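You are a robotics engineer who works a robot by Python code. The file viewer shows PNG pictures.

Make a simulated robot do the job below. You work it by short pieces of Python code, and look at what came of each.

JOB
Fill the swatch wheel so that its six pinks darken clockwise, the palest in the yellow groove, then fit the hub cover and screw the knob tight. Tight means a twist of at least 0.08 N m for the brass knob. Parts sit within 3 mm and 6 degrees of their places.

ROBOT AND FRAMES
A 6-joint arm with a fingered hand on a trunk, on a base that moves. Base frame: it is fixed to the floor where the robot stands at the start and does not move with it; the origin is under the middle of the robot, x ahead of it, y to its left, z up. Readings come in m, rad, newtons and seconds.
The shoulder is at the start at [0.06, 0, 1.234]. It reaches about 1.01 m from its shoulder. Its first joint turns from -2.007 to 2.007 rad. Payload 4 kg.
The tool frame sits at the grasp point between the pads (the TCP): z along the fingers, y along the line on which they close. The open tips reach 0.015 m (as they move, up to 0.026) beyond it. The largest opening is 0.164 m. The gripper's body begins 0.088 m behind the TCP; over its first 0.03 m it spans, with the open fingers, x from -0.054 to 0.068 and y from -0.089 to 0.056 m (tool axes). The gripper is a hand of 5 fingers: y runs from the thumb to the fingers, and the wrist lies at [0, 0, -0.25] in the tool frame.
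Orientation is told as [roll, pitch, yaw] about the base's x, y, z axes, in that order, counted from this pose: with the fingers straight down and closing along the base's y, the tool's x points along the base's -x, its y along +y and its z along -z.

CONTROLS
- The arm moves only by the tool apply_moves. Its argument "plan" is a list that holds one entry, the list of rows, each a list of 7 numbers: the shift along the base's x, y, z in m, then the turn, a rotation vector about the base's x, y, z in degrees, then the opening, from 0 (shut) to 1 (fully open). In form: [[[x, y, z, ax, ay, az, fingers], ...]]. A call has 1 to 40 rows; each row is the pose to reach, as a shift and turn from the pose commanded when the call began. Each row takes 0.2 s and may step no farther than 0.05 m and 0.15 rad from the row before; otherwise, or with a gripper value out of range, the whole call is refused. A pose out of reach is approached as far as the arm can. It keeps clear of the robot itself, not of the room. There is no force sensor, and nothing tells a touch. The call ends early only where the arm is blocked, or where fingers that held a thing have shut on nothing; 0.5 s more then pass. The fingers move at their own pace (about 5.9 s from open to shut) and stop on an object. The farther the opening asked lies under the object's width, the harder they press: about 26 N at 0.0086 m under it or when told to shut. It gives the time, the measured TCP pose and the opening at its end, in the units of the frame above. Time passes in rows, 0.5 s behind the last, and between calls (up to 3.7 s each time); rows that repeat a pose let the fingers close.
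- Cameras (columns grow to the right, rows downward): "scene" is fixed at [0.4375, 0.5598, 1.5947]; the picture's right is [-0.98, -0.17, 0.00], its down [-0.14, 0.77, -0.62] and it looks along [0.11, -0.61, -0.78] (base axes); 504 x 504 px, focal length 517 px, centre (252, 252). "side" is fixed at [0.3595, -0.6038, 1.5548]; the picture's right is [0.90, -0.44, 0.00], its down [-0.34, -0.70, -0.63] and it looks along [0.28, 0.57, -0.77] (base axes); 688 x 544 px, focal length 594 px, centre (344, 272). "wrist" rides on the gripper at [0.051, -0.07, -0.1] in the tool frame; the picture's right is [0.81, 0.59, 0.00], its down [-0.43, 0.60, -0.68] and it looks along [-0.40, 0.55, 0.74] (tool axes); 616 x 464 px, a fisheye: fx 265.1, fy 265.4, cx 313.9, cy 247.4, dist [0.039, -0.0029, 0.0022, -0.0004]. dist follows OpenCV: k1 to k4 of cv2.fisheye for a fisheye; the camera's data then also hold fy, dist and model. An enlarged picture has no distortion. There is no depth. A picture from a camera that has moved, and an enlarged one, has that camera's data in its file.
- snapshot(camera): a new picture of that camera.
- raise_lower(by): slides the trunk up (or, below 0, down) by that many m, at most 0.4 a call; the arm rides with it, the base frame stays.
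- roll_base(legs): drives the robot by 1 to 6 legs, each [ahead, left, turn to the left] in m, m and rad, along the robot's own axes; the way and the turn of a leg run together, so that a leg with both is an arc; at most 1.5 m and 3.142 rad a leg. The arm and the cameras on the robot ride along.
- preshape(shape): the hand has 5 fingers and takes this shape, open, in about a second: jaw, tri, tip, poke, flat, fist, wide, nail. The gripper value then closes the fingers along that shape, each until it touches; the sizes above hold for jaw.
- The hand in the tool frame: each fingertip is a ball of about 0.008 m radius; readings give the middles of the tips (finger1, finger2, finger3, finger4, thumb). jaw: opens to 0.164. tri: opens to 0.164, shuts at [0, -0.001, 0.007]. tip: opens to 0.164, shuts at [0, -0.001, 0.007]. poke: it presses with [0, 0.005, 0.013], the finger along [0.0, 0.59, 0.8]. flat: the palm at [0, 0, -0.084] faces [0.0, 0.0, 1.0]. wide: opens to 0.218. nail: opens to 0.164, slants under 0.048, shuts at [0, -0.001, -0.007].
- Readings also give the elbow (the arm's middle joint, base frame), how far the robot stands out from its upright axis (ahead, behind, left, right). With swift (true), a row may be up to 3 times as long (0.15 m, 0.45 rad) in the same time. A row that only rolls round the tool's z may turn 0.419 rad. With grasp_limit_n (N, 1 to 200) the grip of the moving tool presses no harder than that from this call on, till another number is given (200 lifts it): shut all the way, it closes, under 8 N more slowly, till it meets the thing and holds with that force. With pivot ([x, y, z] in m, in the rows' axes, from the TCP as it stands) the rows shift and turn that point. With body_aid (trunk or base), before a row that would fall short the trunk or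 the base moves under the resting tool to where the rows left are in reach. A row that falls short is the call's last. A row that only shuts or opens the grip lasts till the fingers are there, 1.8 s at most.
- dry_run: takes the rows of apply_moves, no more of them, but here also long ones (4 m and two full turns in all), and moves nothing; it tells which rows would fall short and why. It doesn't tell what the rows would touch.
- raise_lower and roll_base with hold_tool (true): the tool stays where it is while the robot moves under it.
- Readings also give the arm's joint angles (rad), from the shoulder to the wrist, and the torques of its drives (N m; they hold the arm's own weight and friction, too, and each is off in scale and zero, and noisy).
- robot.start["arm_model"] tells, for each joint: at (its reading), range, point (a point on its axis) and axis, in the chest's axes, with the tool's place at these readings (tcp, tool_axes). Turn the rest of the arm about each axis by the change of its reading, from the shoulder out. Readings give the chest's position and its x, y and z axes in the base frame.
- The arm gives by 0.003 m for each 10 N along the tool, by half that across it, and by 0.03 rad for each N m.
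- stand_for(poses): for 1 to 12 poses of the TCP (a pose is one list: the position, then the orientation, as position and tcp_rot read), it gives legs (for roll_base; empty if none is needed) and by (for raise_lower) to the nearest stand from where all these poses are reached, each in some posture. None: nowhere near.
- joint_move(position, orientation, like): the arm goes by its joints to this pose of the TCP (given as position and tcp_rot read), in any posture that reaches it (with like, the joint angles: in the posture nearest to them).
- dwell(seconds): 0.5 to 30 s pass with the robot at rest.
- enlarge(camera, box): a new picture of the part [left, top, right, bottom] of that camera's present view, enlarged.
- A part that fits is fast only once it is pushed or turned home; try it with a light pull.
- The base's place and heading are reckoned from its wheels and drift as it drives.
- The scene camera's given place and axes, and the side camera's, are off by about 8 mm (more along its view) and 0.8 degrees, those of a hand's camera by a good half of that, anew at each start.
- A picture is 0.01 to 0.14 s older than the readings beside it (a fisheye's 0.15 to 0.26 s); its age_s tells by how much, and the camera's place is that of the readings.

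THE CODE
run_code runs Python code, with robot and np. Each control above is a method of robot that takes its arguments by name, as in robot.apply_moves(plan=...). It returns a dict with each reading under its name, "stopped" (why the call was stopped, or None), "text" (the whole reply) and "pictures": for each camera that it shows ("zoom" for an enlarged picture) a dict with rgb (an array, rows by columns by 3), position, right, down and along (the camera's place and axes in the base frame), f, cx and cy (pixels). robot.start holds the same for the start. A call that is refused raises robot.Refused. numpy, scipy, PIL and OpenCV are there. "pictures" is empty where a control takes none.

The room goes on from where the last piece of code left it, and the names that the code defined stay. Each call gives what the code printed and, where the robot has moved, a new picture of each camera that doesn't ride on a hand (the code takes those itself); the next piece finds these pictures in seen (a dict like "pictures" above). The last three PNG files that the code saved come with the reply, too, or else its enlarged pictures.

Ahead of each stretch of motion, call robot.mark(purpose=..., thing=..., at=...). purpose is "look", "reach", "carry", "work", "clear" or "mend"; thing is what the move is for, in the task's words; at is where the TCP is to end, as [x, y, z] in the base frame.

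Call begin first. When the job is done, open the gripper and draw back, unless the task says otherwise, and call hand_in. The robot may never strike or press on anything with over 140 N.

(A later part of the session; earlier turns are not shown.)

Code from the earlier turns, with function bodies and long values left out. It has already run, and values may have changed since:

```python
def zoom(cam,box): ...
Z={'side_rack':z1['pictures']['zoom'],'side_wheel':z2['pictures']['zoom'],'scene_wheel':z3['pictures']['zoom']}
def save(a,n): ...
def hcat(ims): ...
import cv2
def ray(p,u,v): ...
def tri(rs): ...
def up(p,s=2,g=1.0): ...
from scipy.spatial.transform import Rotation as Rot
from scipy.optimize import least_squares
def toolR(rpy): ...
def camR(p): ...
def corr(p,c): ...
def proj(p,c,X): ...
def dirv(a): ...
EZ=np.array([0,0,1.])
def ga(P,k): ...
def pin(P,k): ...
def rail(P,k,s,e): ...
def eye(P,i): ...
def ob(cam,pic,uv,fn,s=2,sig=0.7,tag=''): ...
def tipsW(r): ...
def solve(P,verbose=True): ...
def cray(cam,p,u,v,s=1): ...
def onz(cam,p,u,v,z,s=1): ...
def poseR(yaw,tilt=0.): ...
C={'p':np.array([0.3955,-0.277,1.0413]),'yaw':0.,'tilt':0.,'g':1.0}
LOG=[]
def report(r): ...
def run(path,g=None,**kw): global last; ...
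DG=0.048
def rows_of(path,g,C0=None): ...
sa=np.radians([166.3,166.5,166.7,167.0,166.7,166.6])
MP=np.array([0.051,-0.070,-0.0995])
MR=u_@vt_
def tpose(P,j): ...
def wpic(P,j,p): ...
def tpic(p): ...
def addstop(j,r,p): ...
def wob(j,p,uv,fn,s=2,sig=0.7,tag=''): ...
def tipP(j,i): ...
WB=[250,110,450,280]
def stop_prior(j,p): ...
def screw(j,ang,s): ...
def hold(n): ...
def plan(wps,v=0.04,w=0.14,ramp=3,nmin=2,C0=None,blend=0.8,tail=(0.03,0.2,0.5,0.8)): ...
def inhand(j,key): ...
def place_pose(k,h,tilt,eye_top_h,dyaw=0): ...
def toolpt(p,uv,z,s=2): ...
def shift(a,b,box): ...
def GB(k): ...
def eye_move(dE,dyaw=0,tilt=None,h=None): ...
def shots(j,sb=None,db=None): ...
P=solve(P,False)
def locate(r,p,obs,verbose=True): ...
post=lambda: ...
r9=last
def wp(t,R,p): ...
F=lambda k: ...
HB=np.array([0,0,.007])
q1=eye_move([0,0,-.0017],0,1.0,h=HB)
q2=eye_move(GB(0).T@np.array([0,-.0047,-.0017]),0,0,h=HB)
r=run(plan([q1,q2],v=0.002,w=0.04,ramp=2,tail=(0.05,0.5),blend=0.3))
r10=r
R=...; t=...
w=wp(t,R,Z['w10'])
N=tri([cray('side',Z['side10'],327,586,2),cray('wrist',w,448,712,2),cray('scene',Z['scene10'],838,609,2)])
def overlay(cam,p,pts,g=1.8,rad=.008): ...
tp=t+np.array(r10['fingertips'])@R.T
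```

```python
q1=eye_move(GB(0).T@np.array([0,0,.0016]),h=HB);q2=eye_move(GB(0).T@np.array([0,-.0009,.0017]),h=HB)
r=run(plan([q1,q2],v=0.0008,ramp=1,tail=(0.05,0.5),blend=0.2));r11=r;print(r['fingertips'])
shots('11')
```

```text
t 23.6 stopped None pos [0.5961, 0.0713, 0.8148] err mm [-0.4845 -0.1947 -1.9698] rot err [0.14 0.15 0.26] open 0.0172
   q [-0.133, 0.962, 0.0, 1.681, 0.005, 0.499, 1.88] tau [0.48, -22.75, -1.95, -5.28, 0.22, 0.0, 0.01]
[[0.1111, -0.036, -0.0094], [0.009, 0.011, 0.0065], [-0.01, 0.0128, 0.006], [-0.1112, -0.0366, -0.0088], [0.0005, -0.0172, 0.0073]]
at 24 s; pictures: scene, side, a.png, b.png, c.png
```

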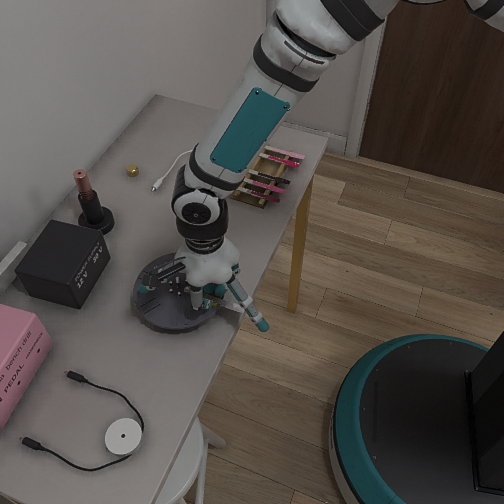

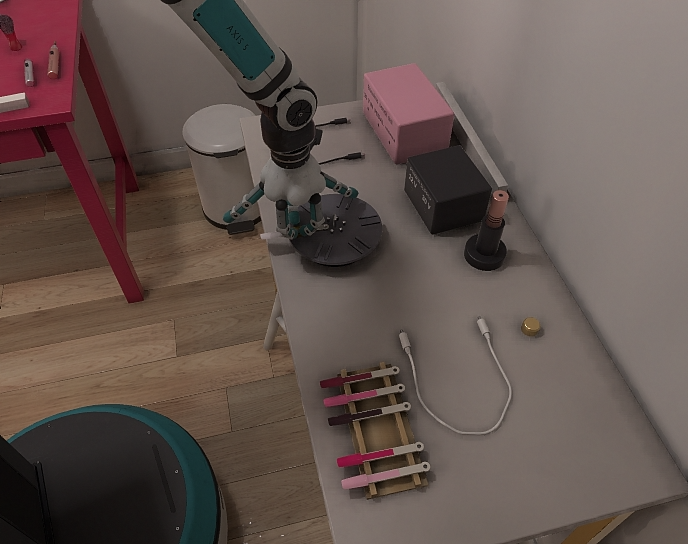

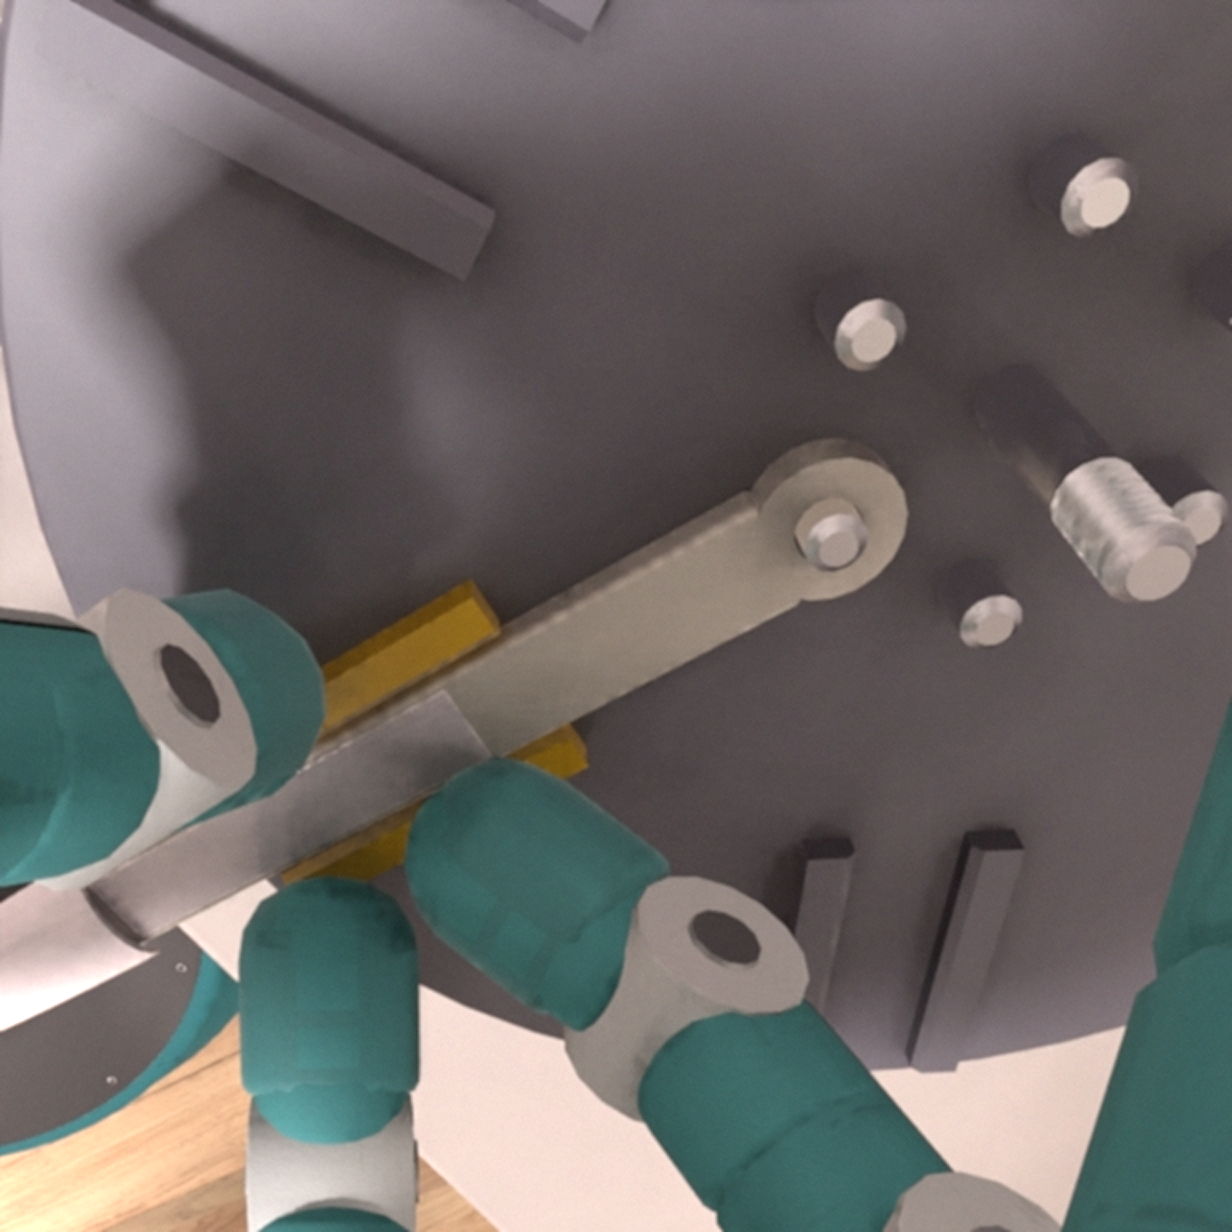

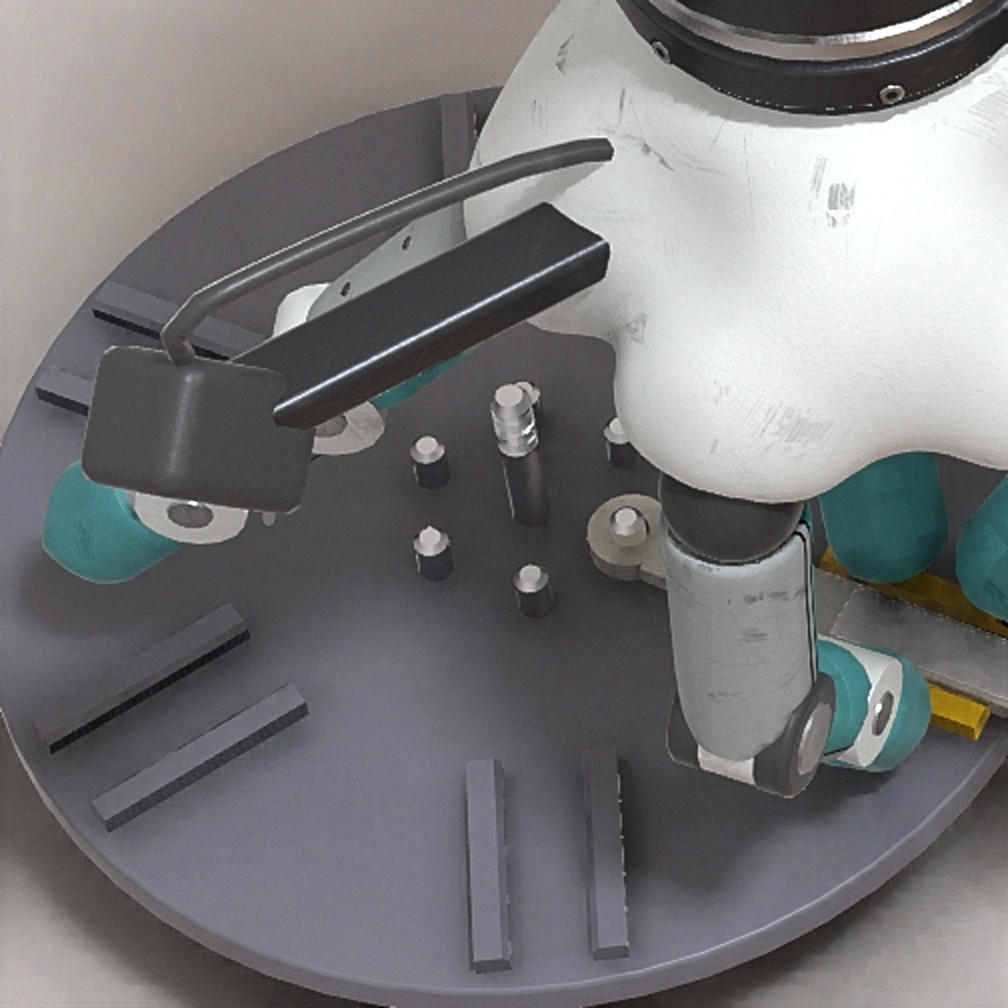

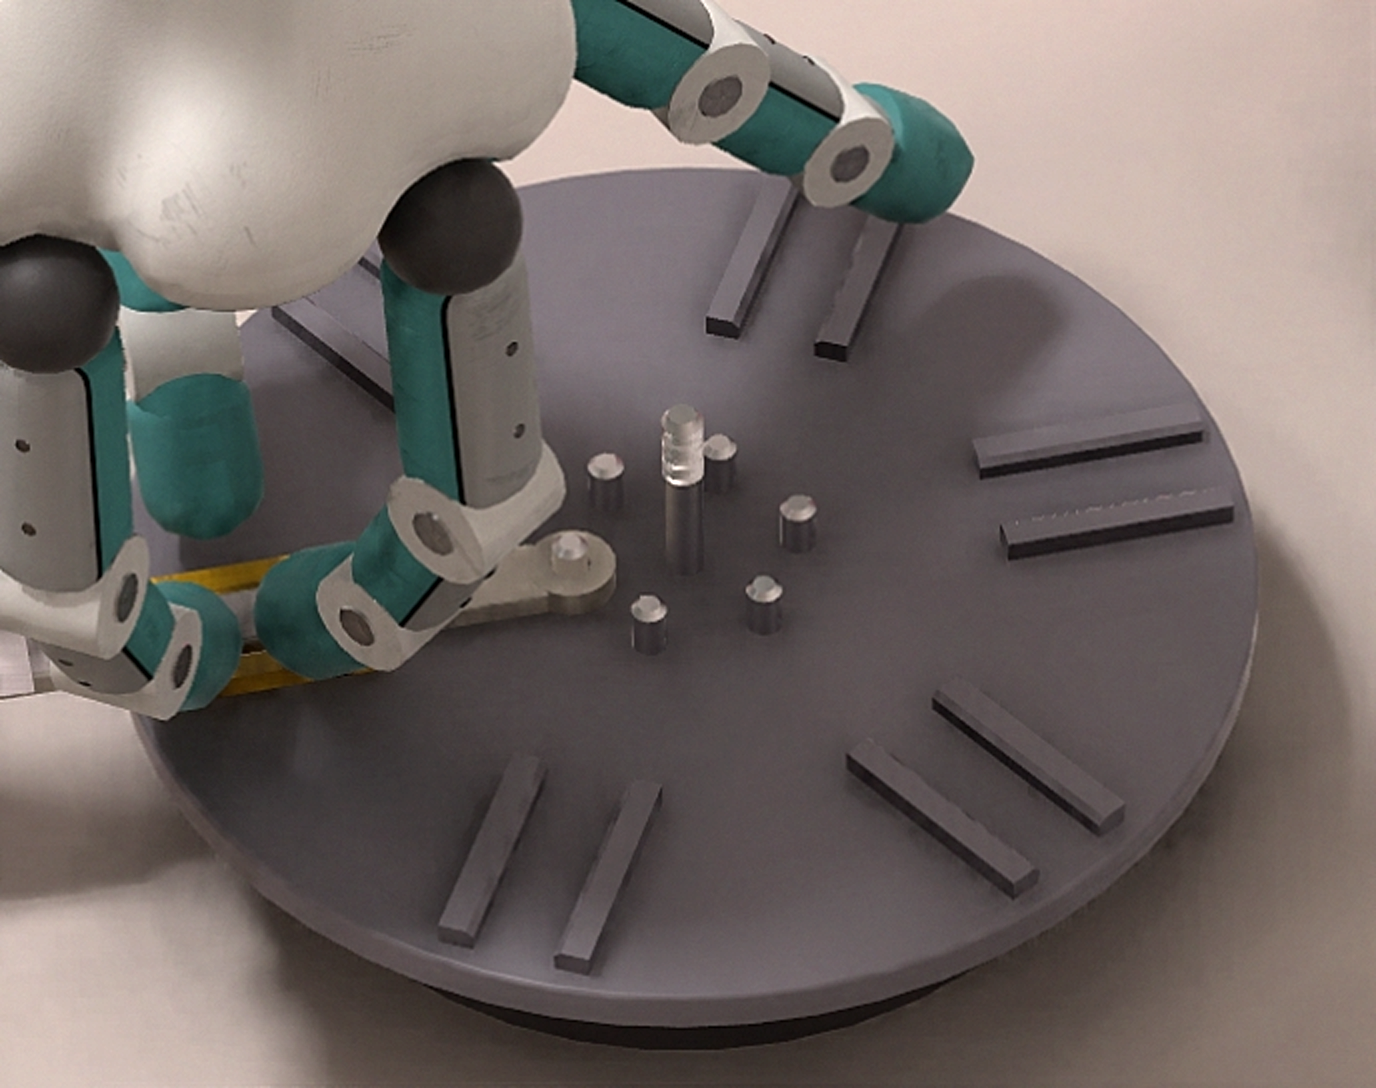

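```python
G3=LOG[1][0]['p'].copy();print(G3)
def grip_cmd(i):
    return G3+(eye(P,i)+dirv(sa[i])*DG)-(eye(P,3)+dirv(sa[3])*DG),np.degrees(sa[i])-360
def go_grip(i,name,yawadd=0,off=np.zeros(3)):
    gp,yaw=grip_cmd(i);yaw+=yawadd;gp=gp+off
    robot.mark(purpose='reach',thing=name,at=[float(x) for x in gp])
    path=plan([(C['p']+EZ*0.025,C['yaw'],C['tilt']*.5),(np.r_[C['p'][:2],0.872],C['yaw'],0),(np.r_[gp[:2],0.86],yaw,0),(gp+EZ*.022,yaw,0),(gp,yaw,0)],v=[.02,.03,.045,.025,.007],blend=0.6)
    print(len(path));return run(path,0.105)
r=go_grip(5,'light pink swatch');r12=r;print(r['fingertips'])
shots('12',[128,235,248,345],[255,175,395,285])
```

```text
[ 0.5513 -0.3138  0.7871]
21
t 28.6 stopped None pos [0.5378, -0.3726, 0.7864] err mm [ 0.4449 -0.9471 -0.7   ] rot err [-0.01 -0.06  0.07] open 0.0172
   q [0.661, 1.143, 0.0, 1.381, 0.002, 0.616, 1.141] tau [-0.21, -24.92, -1.87, -6.25, 0.08, -0.03, 0.1]
[[0.1111, -0.036, -0.0094], [0.0096, 0.013, 0.0056], [-0.01, 0.0128, 0.006], [-0.1112, -0.0366, -0.0088], [0.0005, -0.0172, 0.0073]]
at 29 s; pictures: scene, side, a.png, b.png, c.png
```

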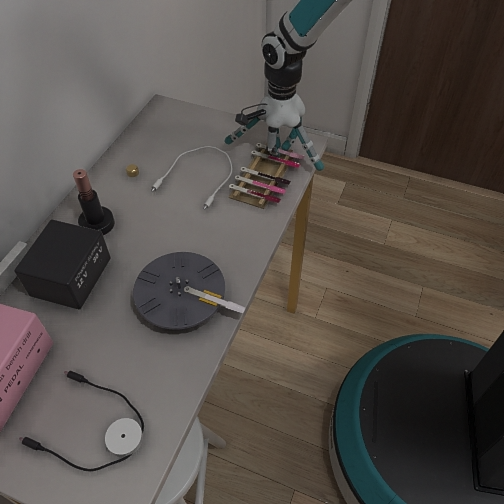

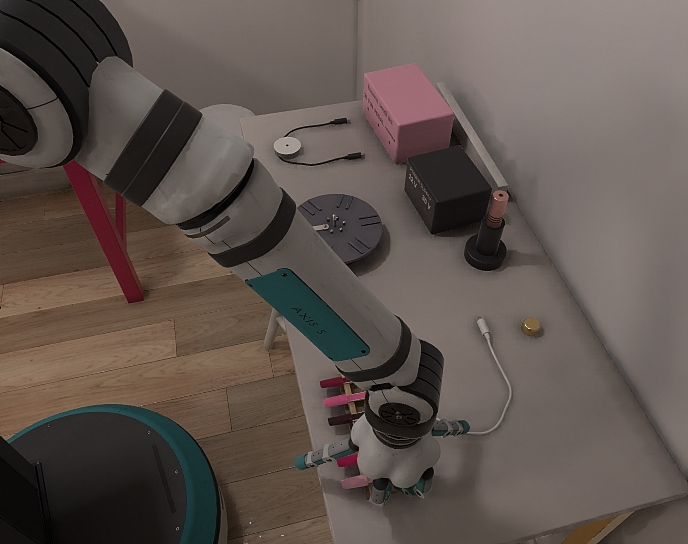

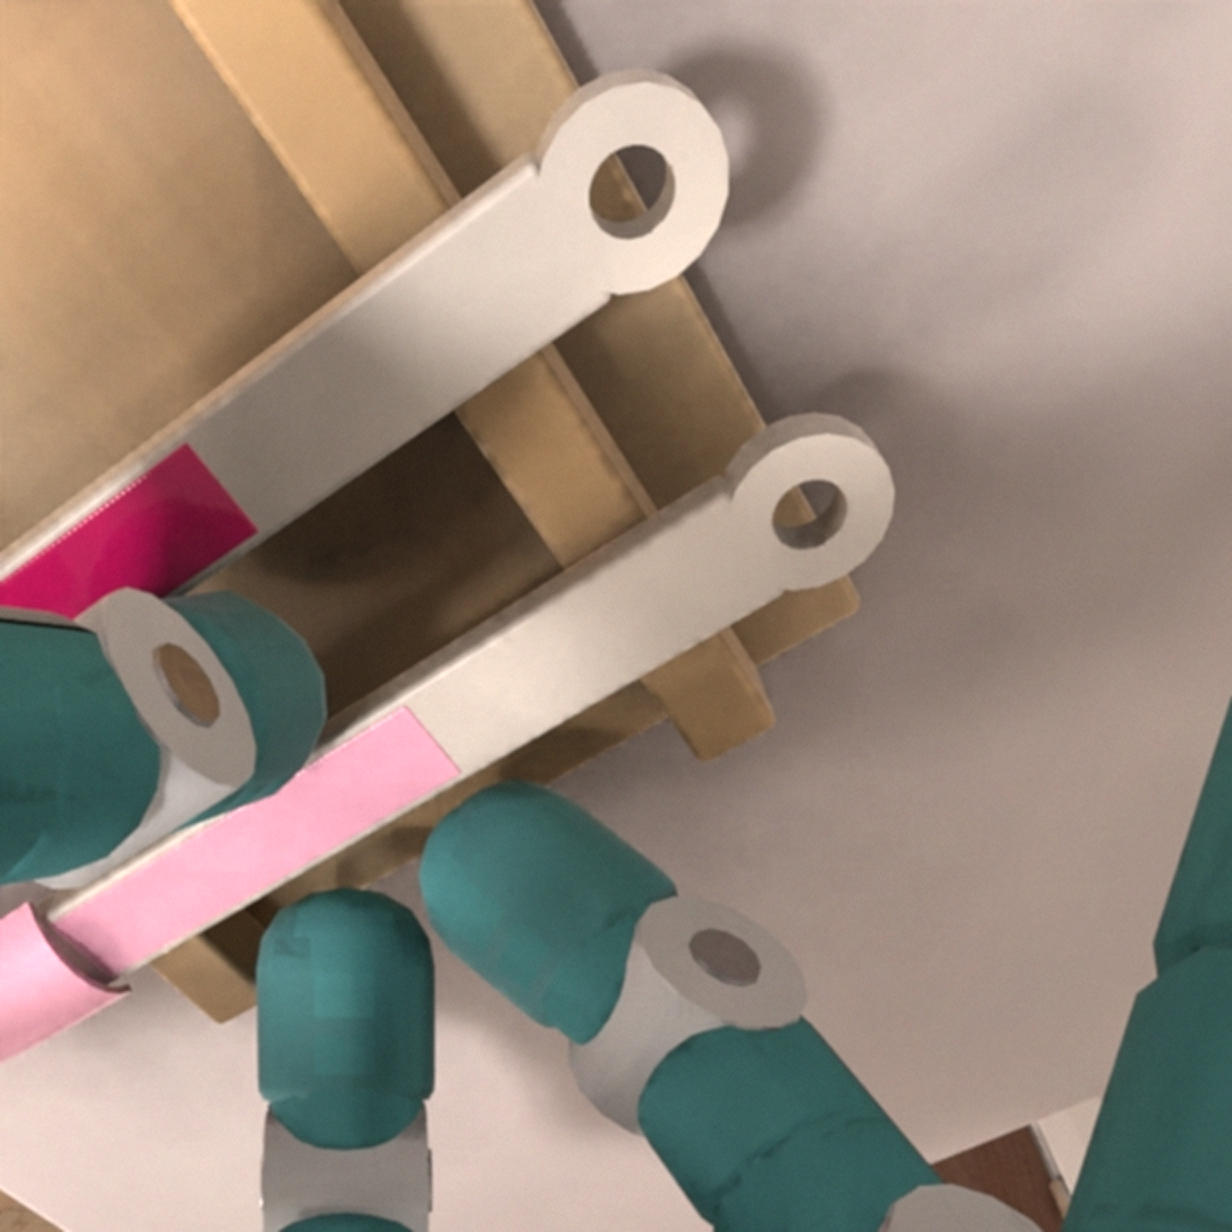

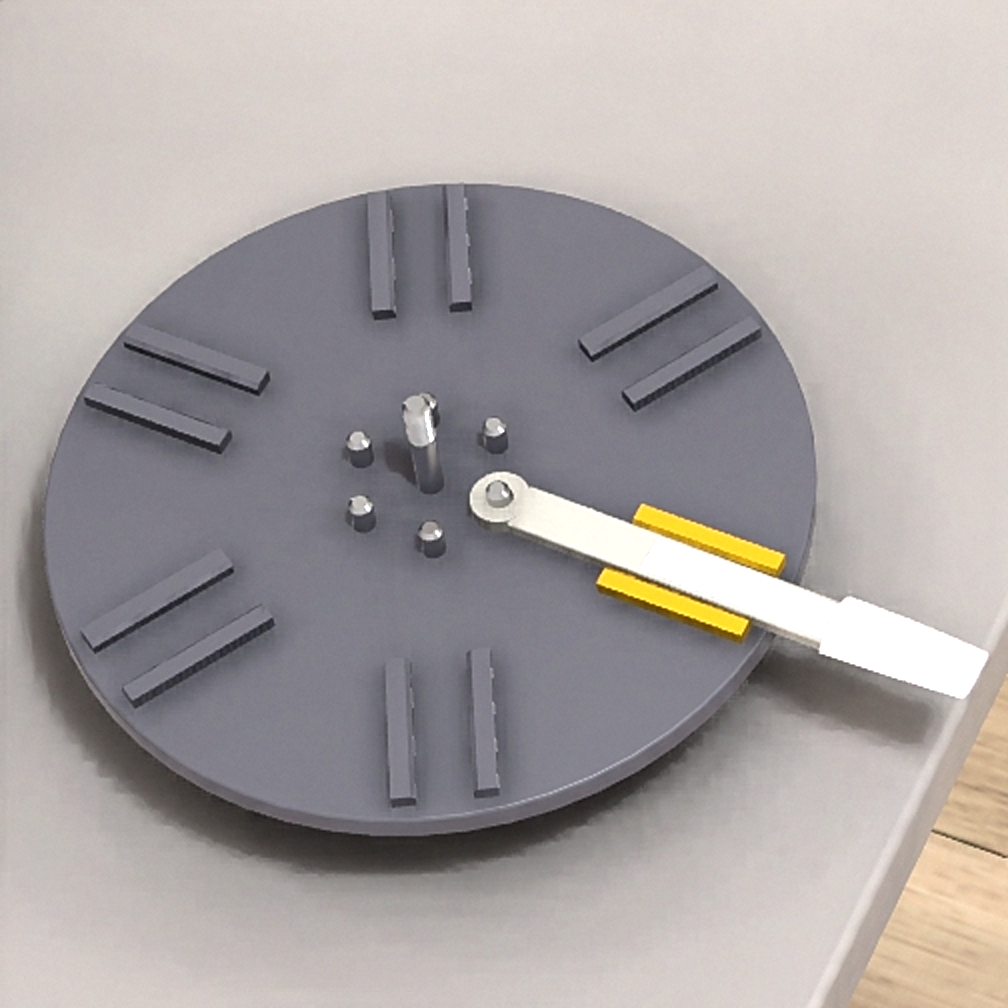

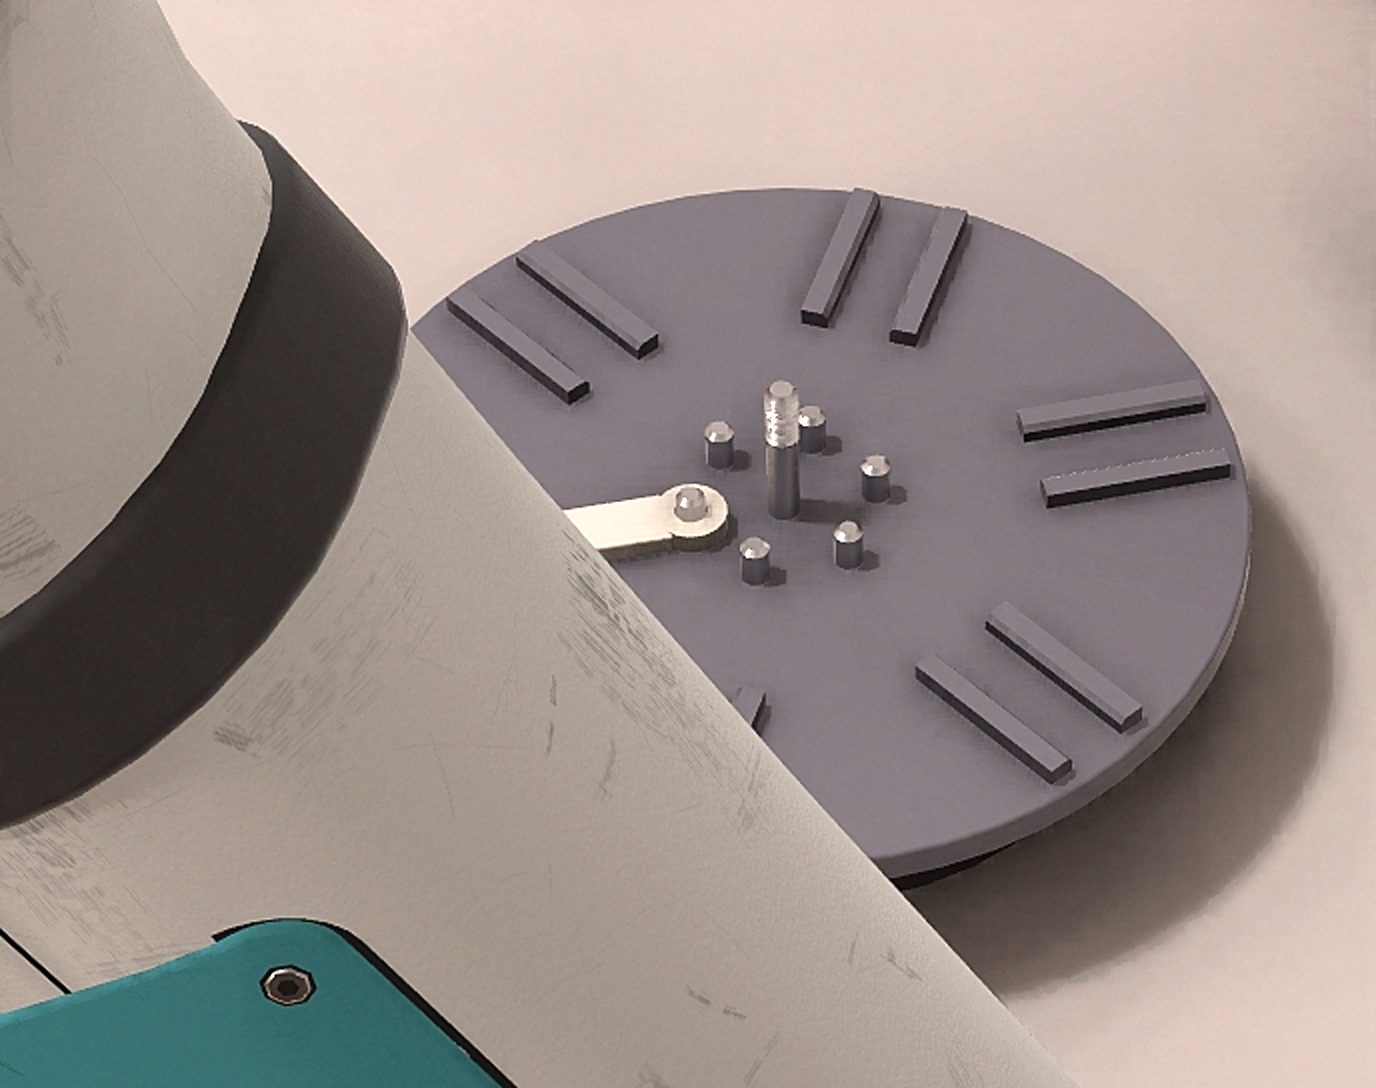

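```python
PC={k:v.copy() for k,v in P.items()}
def refit_wheel(obs):
    def res(x):
        Q=dict(P);Q['wc']=np.r_[x[:2],P['wc'][2]];Q['wa']=x[2:3]
        return np.concatenate([proj(p,P[c],fn(Q))-np.array(uv)/2 for c,p,uv,fn in obs])
    s=least_squares(res,np.r_[P['wc'][:2],P['wa']],x_scale=.01)
    print('wheel moved',(s.x[:2]-P['wc'][:2])*1000,np.degrees(s.x[2]-P['wa'][0]),'res',np.abs(s.fun).max())
    P['wc']=np.r_[s.x[:2],P['wc'][2]];P['wa']=s.x[2:3]
fp=lambda k:(lambda P:pin(P,k));fr=lambda k,s,e:(lambda P:rail(P,k,s,e));fpost=lambda P:P['wc']+EZ*P['wd'][2]
o=[('scene',Z['scene12'],uv,f) for uv,f in [((481,650),fr(1,1,0)),((487,786),fr(1,1,1)),((397,658),fr(1,-1,0)),((404,796),fr(1,-1,1)),((384,310),fr(4,1,0)),((378,192),fr(4,1,1)),((461,301),fr(4,-1,0)),((456,185),fr(4,-1,1)),((497,487),fp(0)),((430,526),fp(1)),((360,501),fp(2)),((358,437),fp(3)),((493,422),fp(5)),((416,401),fpost)]]
o+=[('side',Z['side12'],uv,f) for uv,f in [((689,493),fp(0)),((719,427),fp(1)),((811,411),fp(2)),((876,460),fp(3)),((848,526),fp(4)),((754,543),fp(5)),((781,387),fpost),((815,312),fr(2,1,0)),((867,189),fr(2,1,1)),((903,332),fr(2,-1,0)),((956,209),fr(2,-1,1))]]
refit_wheel(o)
pt=lambda i:eye(P,i)+dirv(sa[i])*.0357
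t,R=locate(r12,Z['w12'],[(eye(P,5),(809.5,514)),(pt(5),(433,739))])
print('eye',R.T@(eye(P,5)-t)*1000,'grip',R.T@(eye(P,5)+dirv(sa[5])*DG-t)*1000)
R=toolR(r12['tcp_rot']);print('by reading',R.T@(eye(P,5)+dirv(sa[5])*DG-r12['position'])*1000)
Z['scene12r']=zoom('scene',[243,118,323,198]);save(overlay('scene',Z['scene12r'],tipsW(r12)),'a.png')
```

```text
wheel moved [-0.0049  0.9549] -1.192006892773196 res 0.9317366138680541
locate res 0.5 true-cmd [ 0.7288 -1.0059 -0.451 ] true-read [ 0.2838 -0.0589  0.249 ]
eye [47.7893 -4.1707  6.3348] grip [-0.2107 -4.1703  6.3337]
by reading [ 0.0785 -4.1798  6.084 ]
at 29 s; pictures: a.png
```

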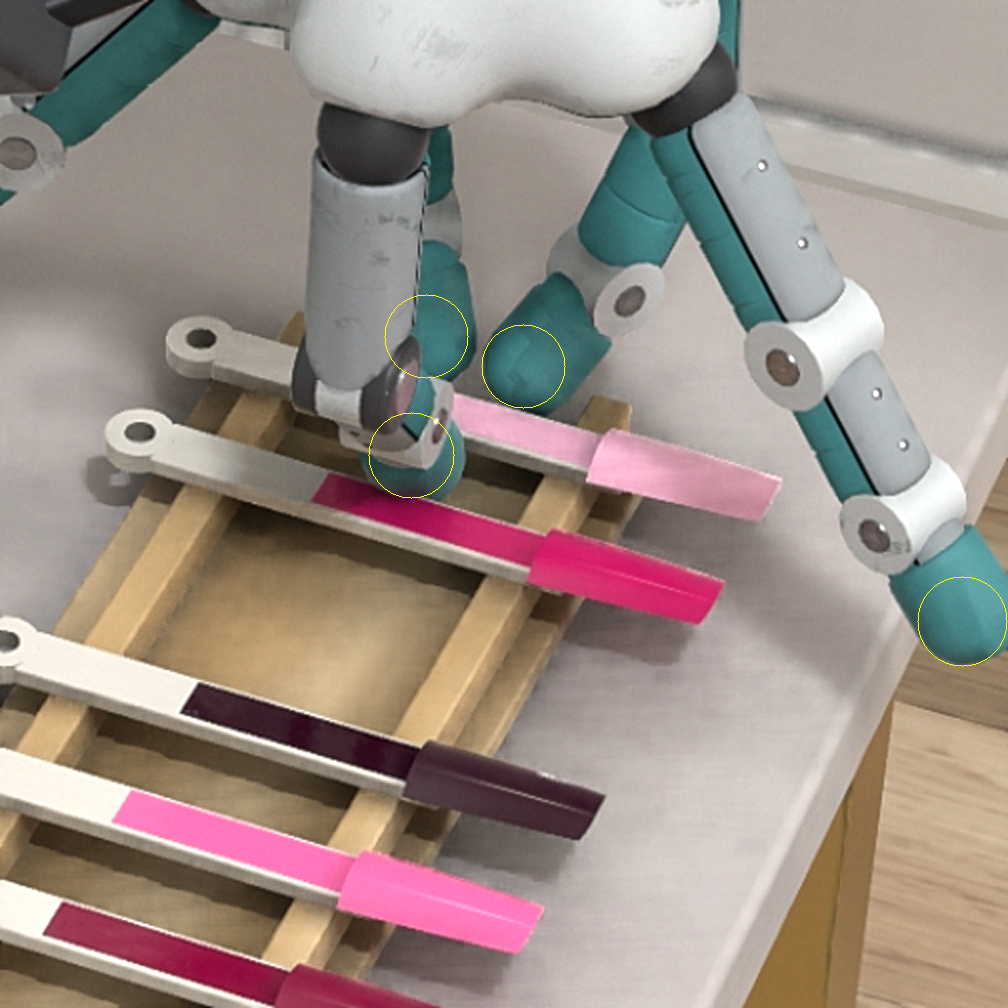

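```python
def close_on(d_tool,lim=3):
    q=np.r_[C['p']+poseR(C['yaw'])@np.asarray(d_tool),C['yaw'],C['tilt']]
    r=run(np.array([q,q]),0.0,grasp_limit_n=lim);print(r['fingertips']);return r
r13=close_on([0,-.0022,.0007])
Z['w13']=zoom('wrist',WB);save(up(Z['w13'],2,1.3),'a.png')
```

```text
t 29.5 stopped None pos [0.5385, -0.3691, 0.7868] err mm [0.6351 0.4128 0.4   ] rot err [-0.01 -0.06  0.07] open 0.0093
   q [0.658, 1.141, 0.0, 1.384, 0.002, 0.614, 1.145] tau [0.2, -24.13, -1.97, -6.32, 0.13, 0.02, 0.04]
[[0.1089, -0.035, -0.0078], [0.007, 0.0098, 0.007], [-0.0085, 0.0118, 0.007], [-0.1099, -0.036, -0.0084], [-0.0005, -0.0129, 0.0068]]
at 29 s; pictures: scene, side, a.png
```

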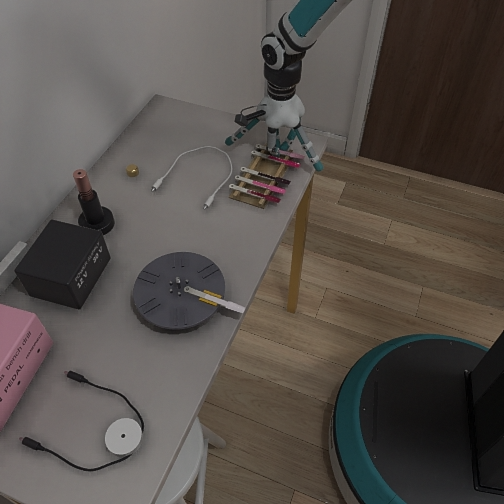

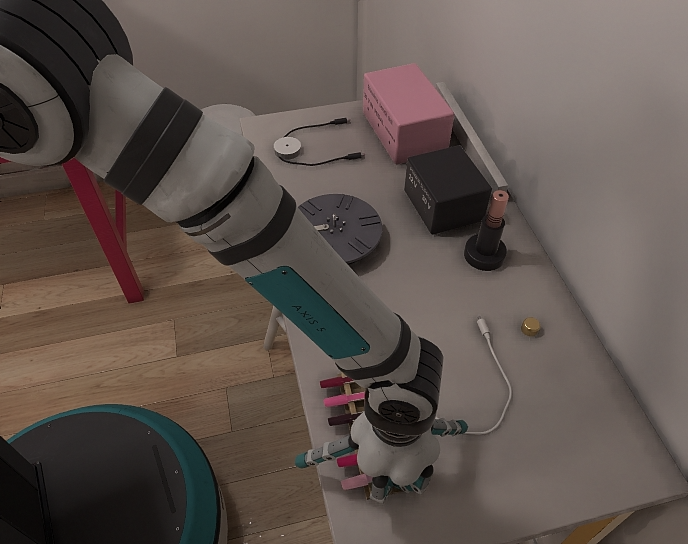

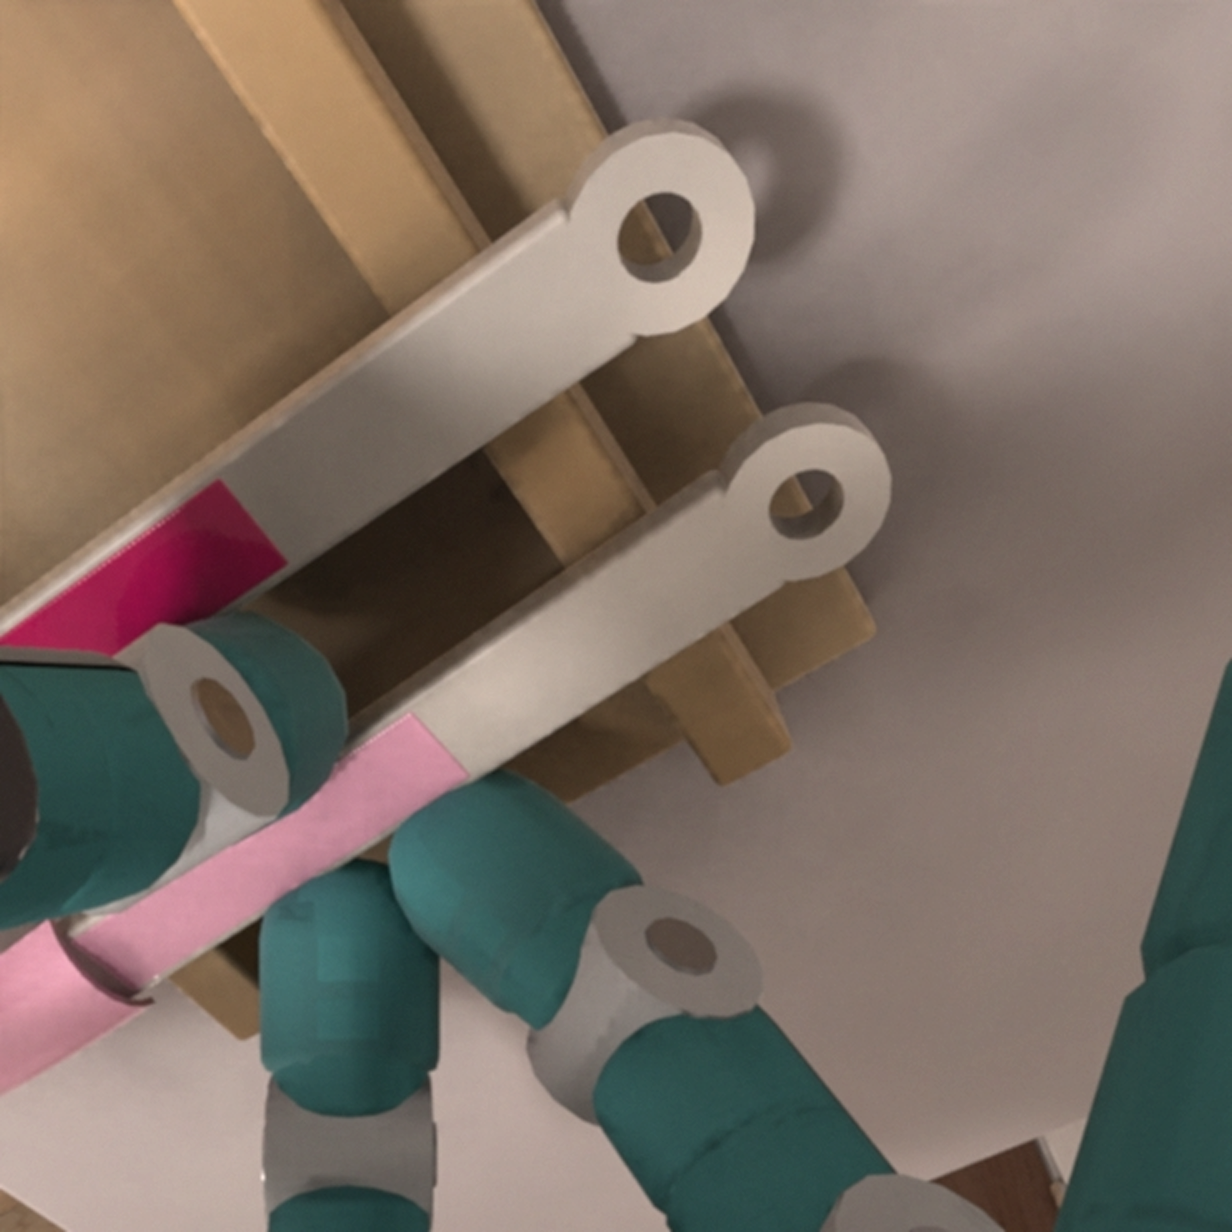

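```python
OFF=np.array([0.0,0.0,-0.001])
def carry(k,name,h,dyaw=0,yawadd=0,tilt=6.5,hover=0.019):
    pp,yaw=place_pose(k,h,tilt,hover,dyaw);pp=pp-OFF;yaw+=yawadd
    robot.mark(purpose='carry',thing=name,at=[float(x) for x in pp-EZ*(hover-.009)])
    path=plan([(C['p']+EZ*.02,C['yaw'],0),(np.r_[C['p'][:2],0.86],C['yaw'],0),(np.r_[pp[:2],0.875],yaw,tilt),(pp+EZ*.01,yaw,tilt),(pp,yaw,tilt)],v=[.01,.03,.045,.02,.006],blend=.6,tail=(0.01,.1,.4,.8))
    print(len(path),pp,yaw)
    d=robot.dry_run(plan=[rows_of(path[-40:] if len(path)<=40 else path[1::2],0)])['text'];print(d.split('\n')[0]);assert d.startswith('every')
    return run(path,0.0)
r14=carry(1,'light pink swatch',np.array([.0475,-.0035,.0055]),-1.0);print(r14['fingertips'])
shots('14')
```

```text
23 [0.6385 0.1169 0.8278] -253.79700118019122
every row is in reach
t 34.9 stopped None pos [0.6378, 0.1183, 0.8259] err mm [-0.6795  1.3526 -1.8697] rot err [-0.01 -0.06  0.25] open 0.0096
   q [-0.15, 1.03, 0.0, 1.491, 0.19, 0.642, 2.854] tau [0.17, -23.6, -1.93, -6.63, 0.3, 0.09, 0.0]
[[0.1016, -0.0326, -0.0017], [0.0087, 0.0102, 0.0076], [-0.0081, 0.0101, 0.0057], [-0.1012, -0.0326, -0.0021], [-0.0004, -0.0137, 0.0067]]
at 35 s; pictures: scene, side, a.png, b.png, c.png
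```

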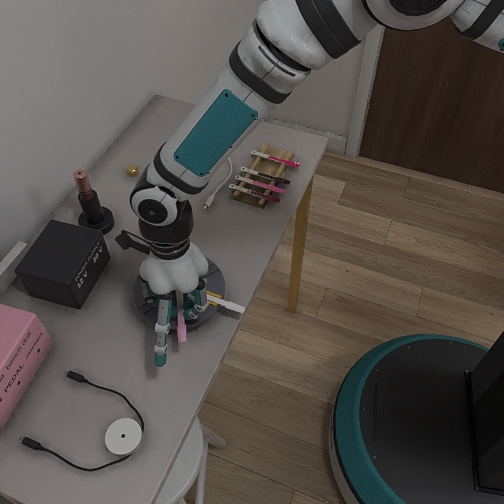

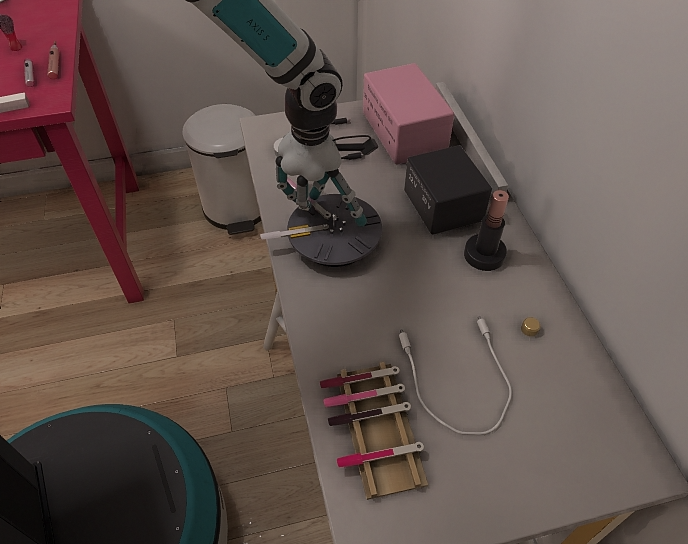

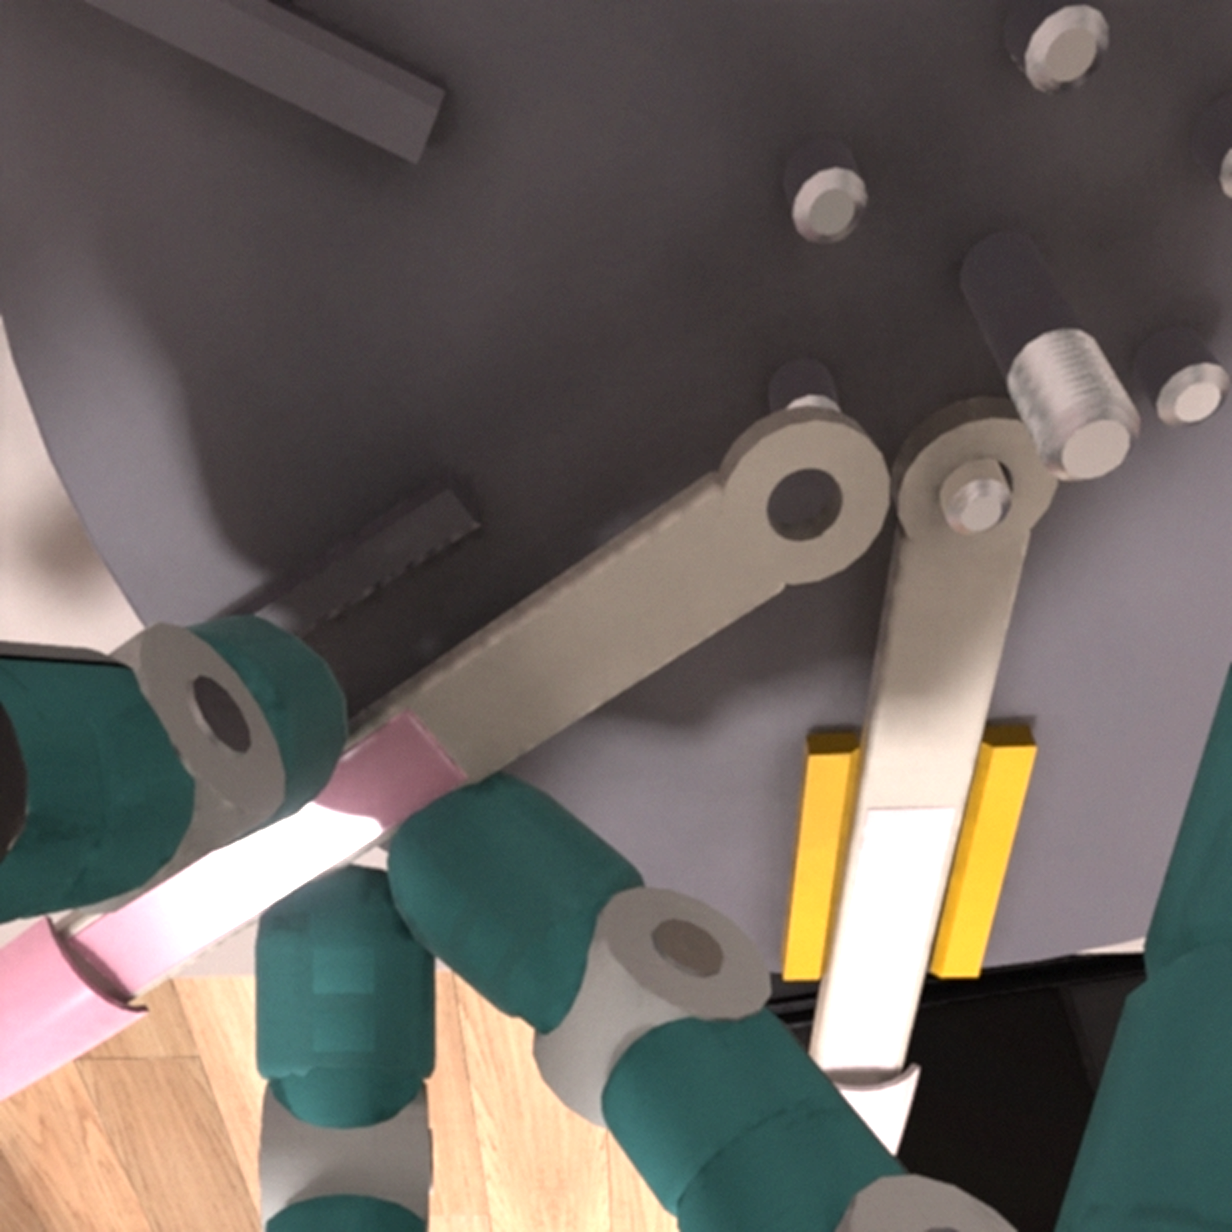

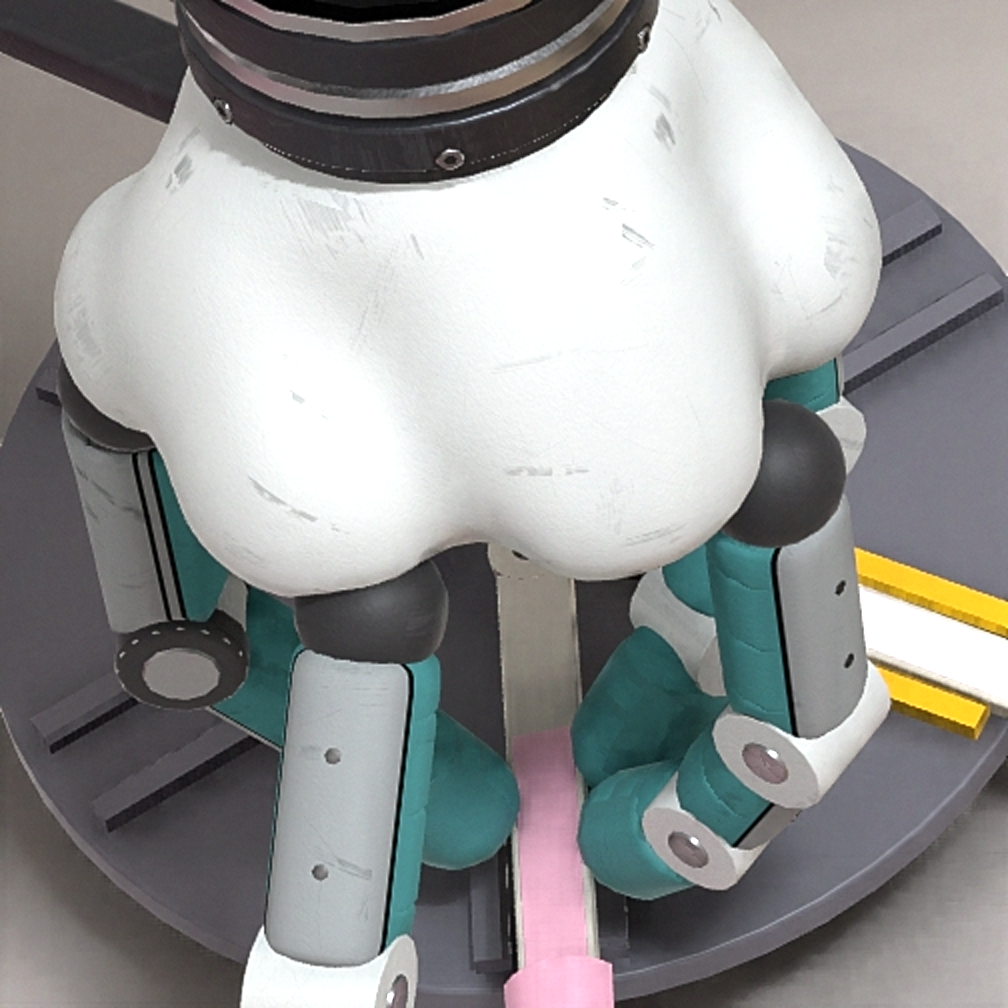

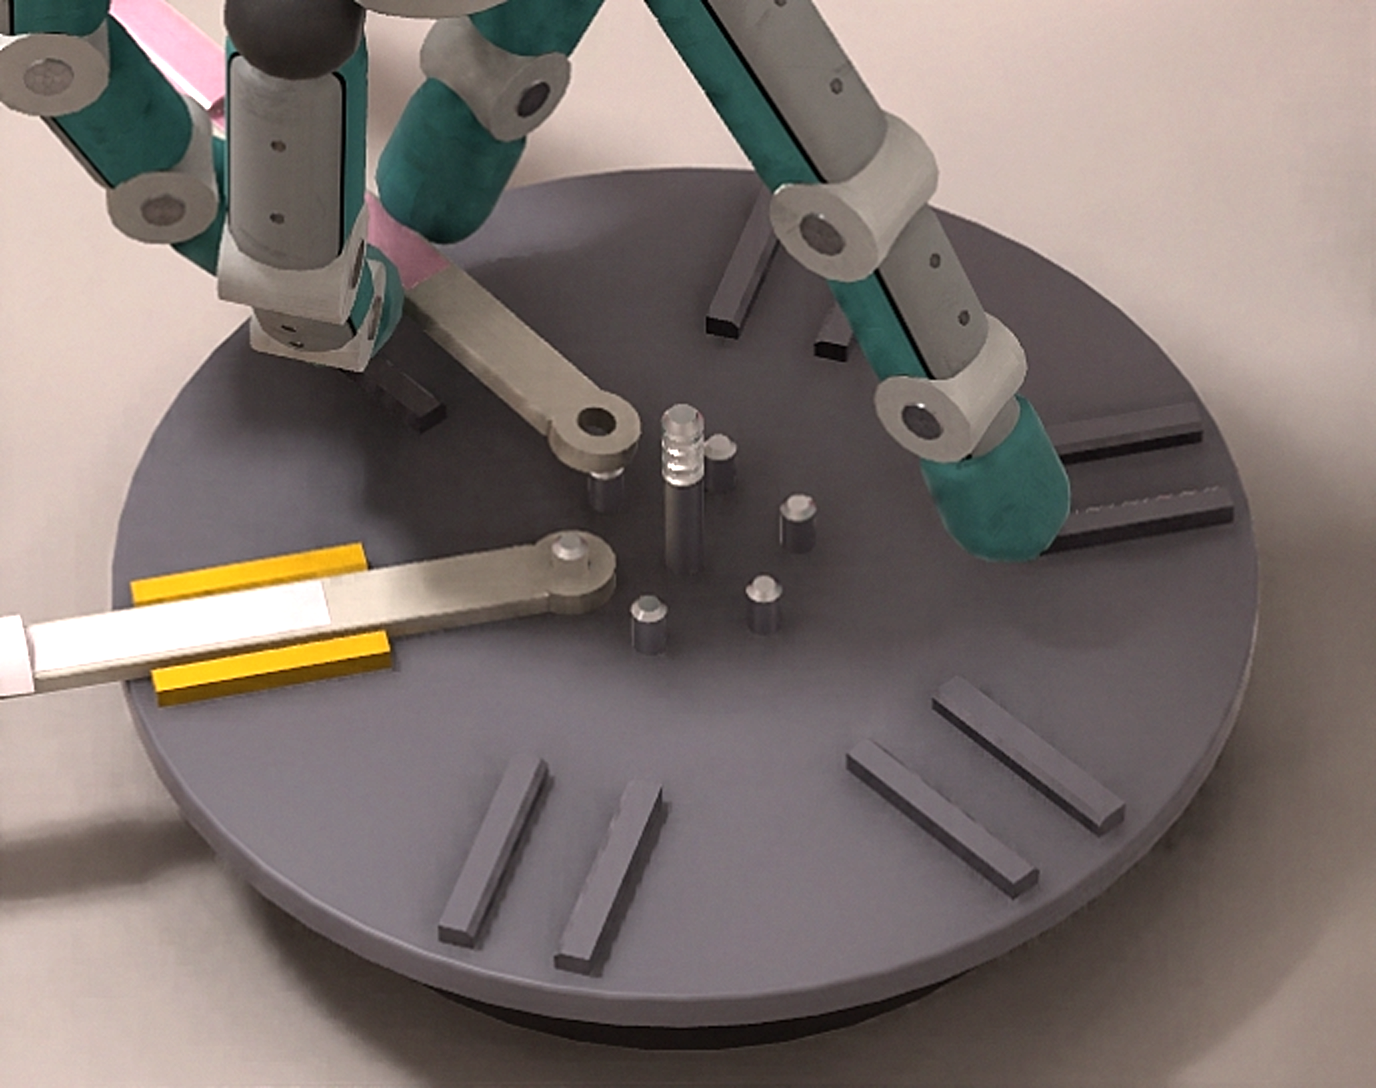

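```python
SM={'eye':(0,0,0),'pL':(35.7,4.25,0),'pR':(35.7,-4.25,0),'nL':(80,7.6,-.1),'nR':(80,-7.6,-.1)}
def fit_stick(k,obs,t=None,R=None,r=None):
    Bk=GB(k);f0=F(k)
    def W(x,m): return f0+Bk.T@(x[:3]+Rot.from_rotvec(x[3:]).apply(np.array(m)/1000))
    def res(x): return np.concatenate([(proj(p,P[c],W(x,SM[n]))-np.array(uv)/2)/(1.3 if c=='wrist' else .7) for c,p,n,uv in obs]+[[x[3]/.15,(x[4]+.1)/.1]])
    s=least_squares(res,np.array([0,0,.015,0,-.1,0]),x_scale=.01);x=s.x
    sd=np.sqrt(np.diag(np.linalg.inv(s.jac.T@s.jac)))
    print('res',np.abs(s.fun).max().round(1),'eye (out,left,up) mm',x[:3]*1000,'+-',sd[:3]*1000,'roll,pitch,yaw',np.degrees(x[3:]).round(2),'at62',Bk@(W(x,(62,0,-2))-f0)*1000)
    h=None
    if t is not None:
        h=R.T@(W(x,(0,0,0))-t);print('in hand',h*1000,R.T@(W(x,(48,0,0))-t)*1000);print('tips',(((t+np.array(r['fingertips'])@R.T)-f0)@Bk.T*1000).round(1).tolist())
    return x,h
def measure(j,k,r,pins,wr,sd={},sc={}):
    t,R=locate(r,Z['w'+j],[(post() if n=='post' else pin(P,n),uv) for n,uv in pins.items()]);w=wp(t,R,Z['w'+j])
    return fit_stick(k,[('wrist',w,n,uv) for n,uv in wr.items()]+[('side',Z['side'+j],n,uv) for n,uv in sd.items()]+[('scene',Z['scene'+j],n,uv) for n,uv in sc.items()],t,R,r)
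x,H=measure('14',1,r14,{2:(832,212),3:(1070,54),5:(1197,401),0:(979,510),'post':(1097,448)},dict(eye=(804.5,504),pR=(409,712),pL=(467,778),nL=(148,1011)),dict(eye=(596,421),pR=(449,265),pL=(410,289)),dict(pR=(511,735),pL=(570,727),nL=(612,966)))
print('first stick');t,R=tpose({'Tx':np.zeros(6)},'x')
fit_stick(0,[('side',Z['side14'],'pR',(322,579)),('side',Z['side14'],'pL',(330,623)),('side',Z['side14'],'nL',(33,691)),('scene',Z['scene12'],'nL',(848,597)),('scene',Z['scene12'],'nR',(820,653))])
```

```text
locate res 0.9 true-cmd [-2.0955  1.4848 -0.7761] true-read [-1.416   0.1322  1.0936]
res 3.5 eye (out,left,up) mm [ 1.574   0.7472 16.2378] +- [0.0875 0.1296 0.2098] roll,pitch,yaw [ 3.07 -7.73  1.45] at62 [63.2586  2.1981 22.6335]
in hand [48.2973 -4.2031  8.4063] [ 0.3406 -2.4568  7.3531]
tips [[-52.9, -26.8, 20.2], [41.0, 14.6, 21.5], [57.5, 14.2, 25.3], [148.5, -29.8, 43.6], [49.6, -9.5, 23.5]]
first stick
res 1.5 eye (out,left,up) mm [ 0.2081 -1.6775  2.2638] +- [0.105  1.1168 1.2882] roll,pitch,yaw [-2.05 -0.95  0.46] at62 [62.2311 -1.2373  1.2876]
at 35 s; pictures: none, as the robot has not moved
```

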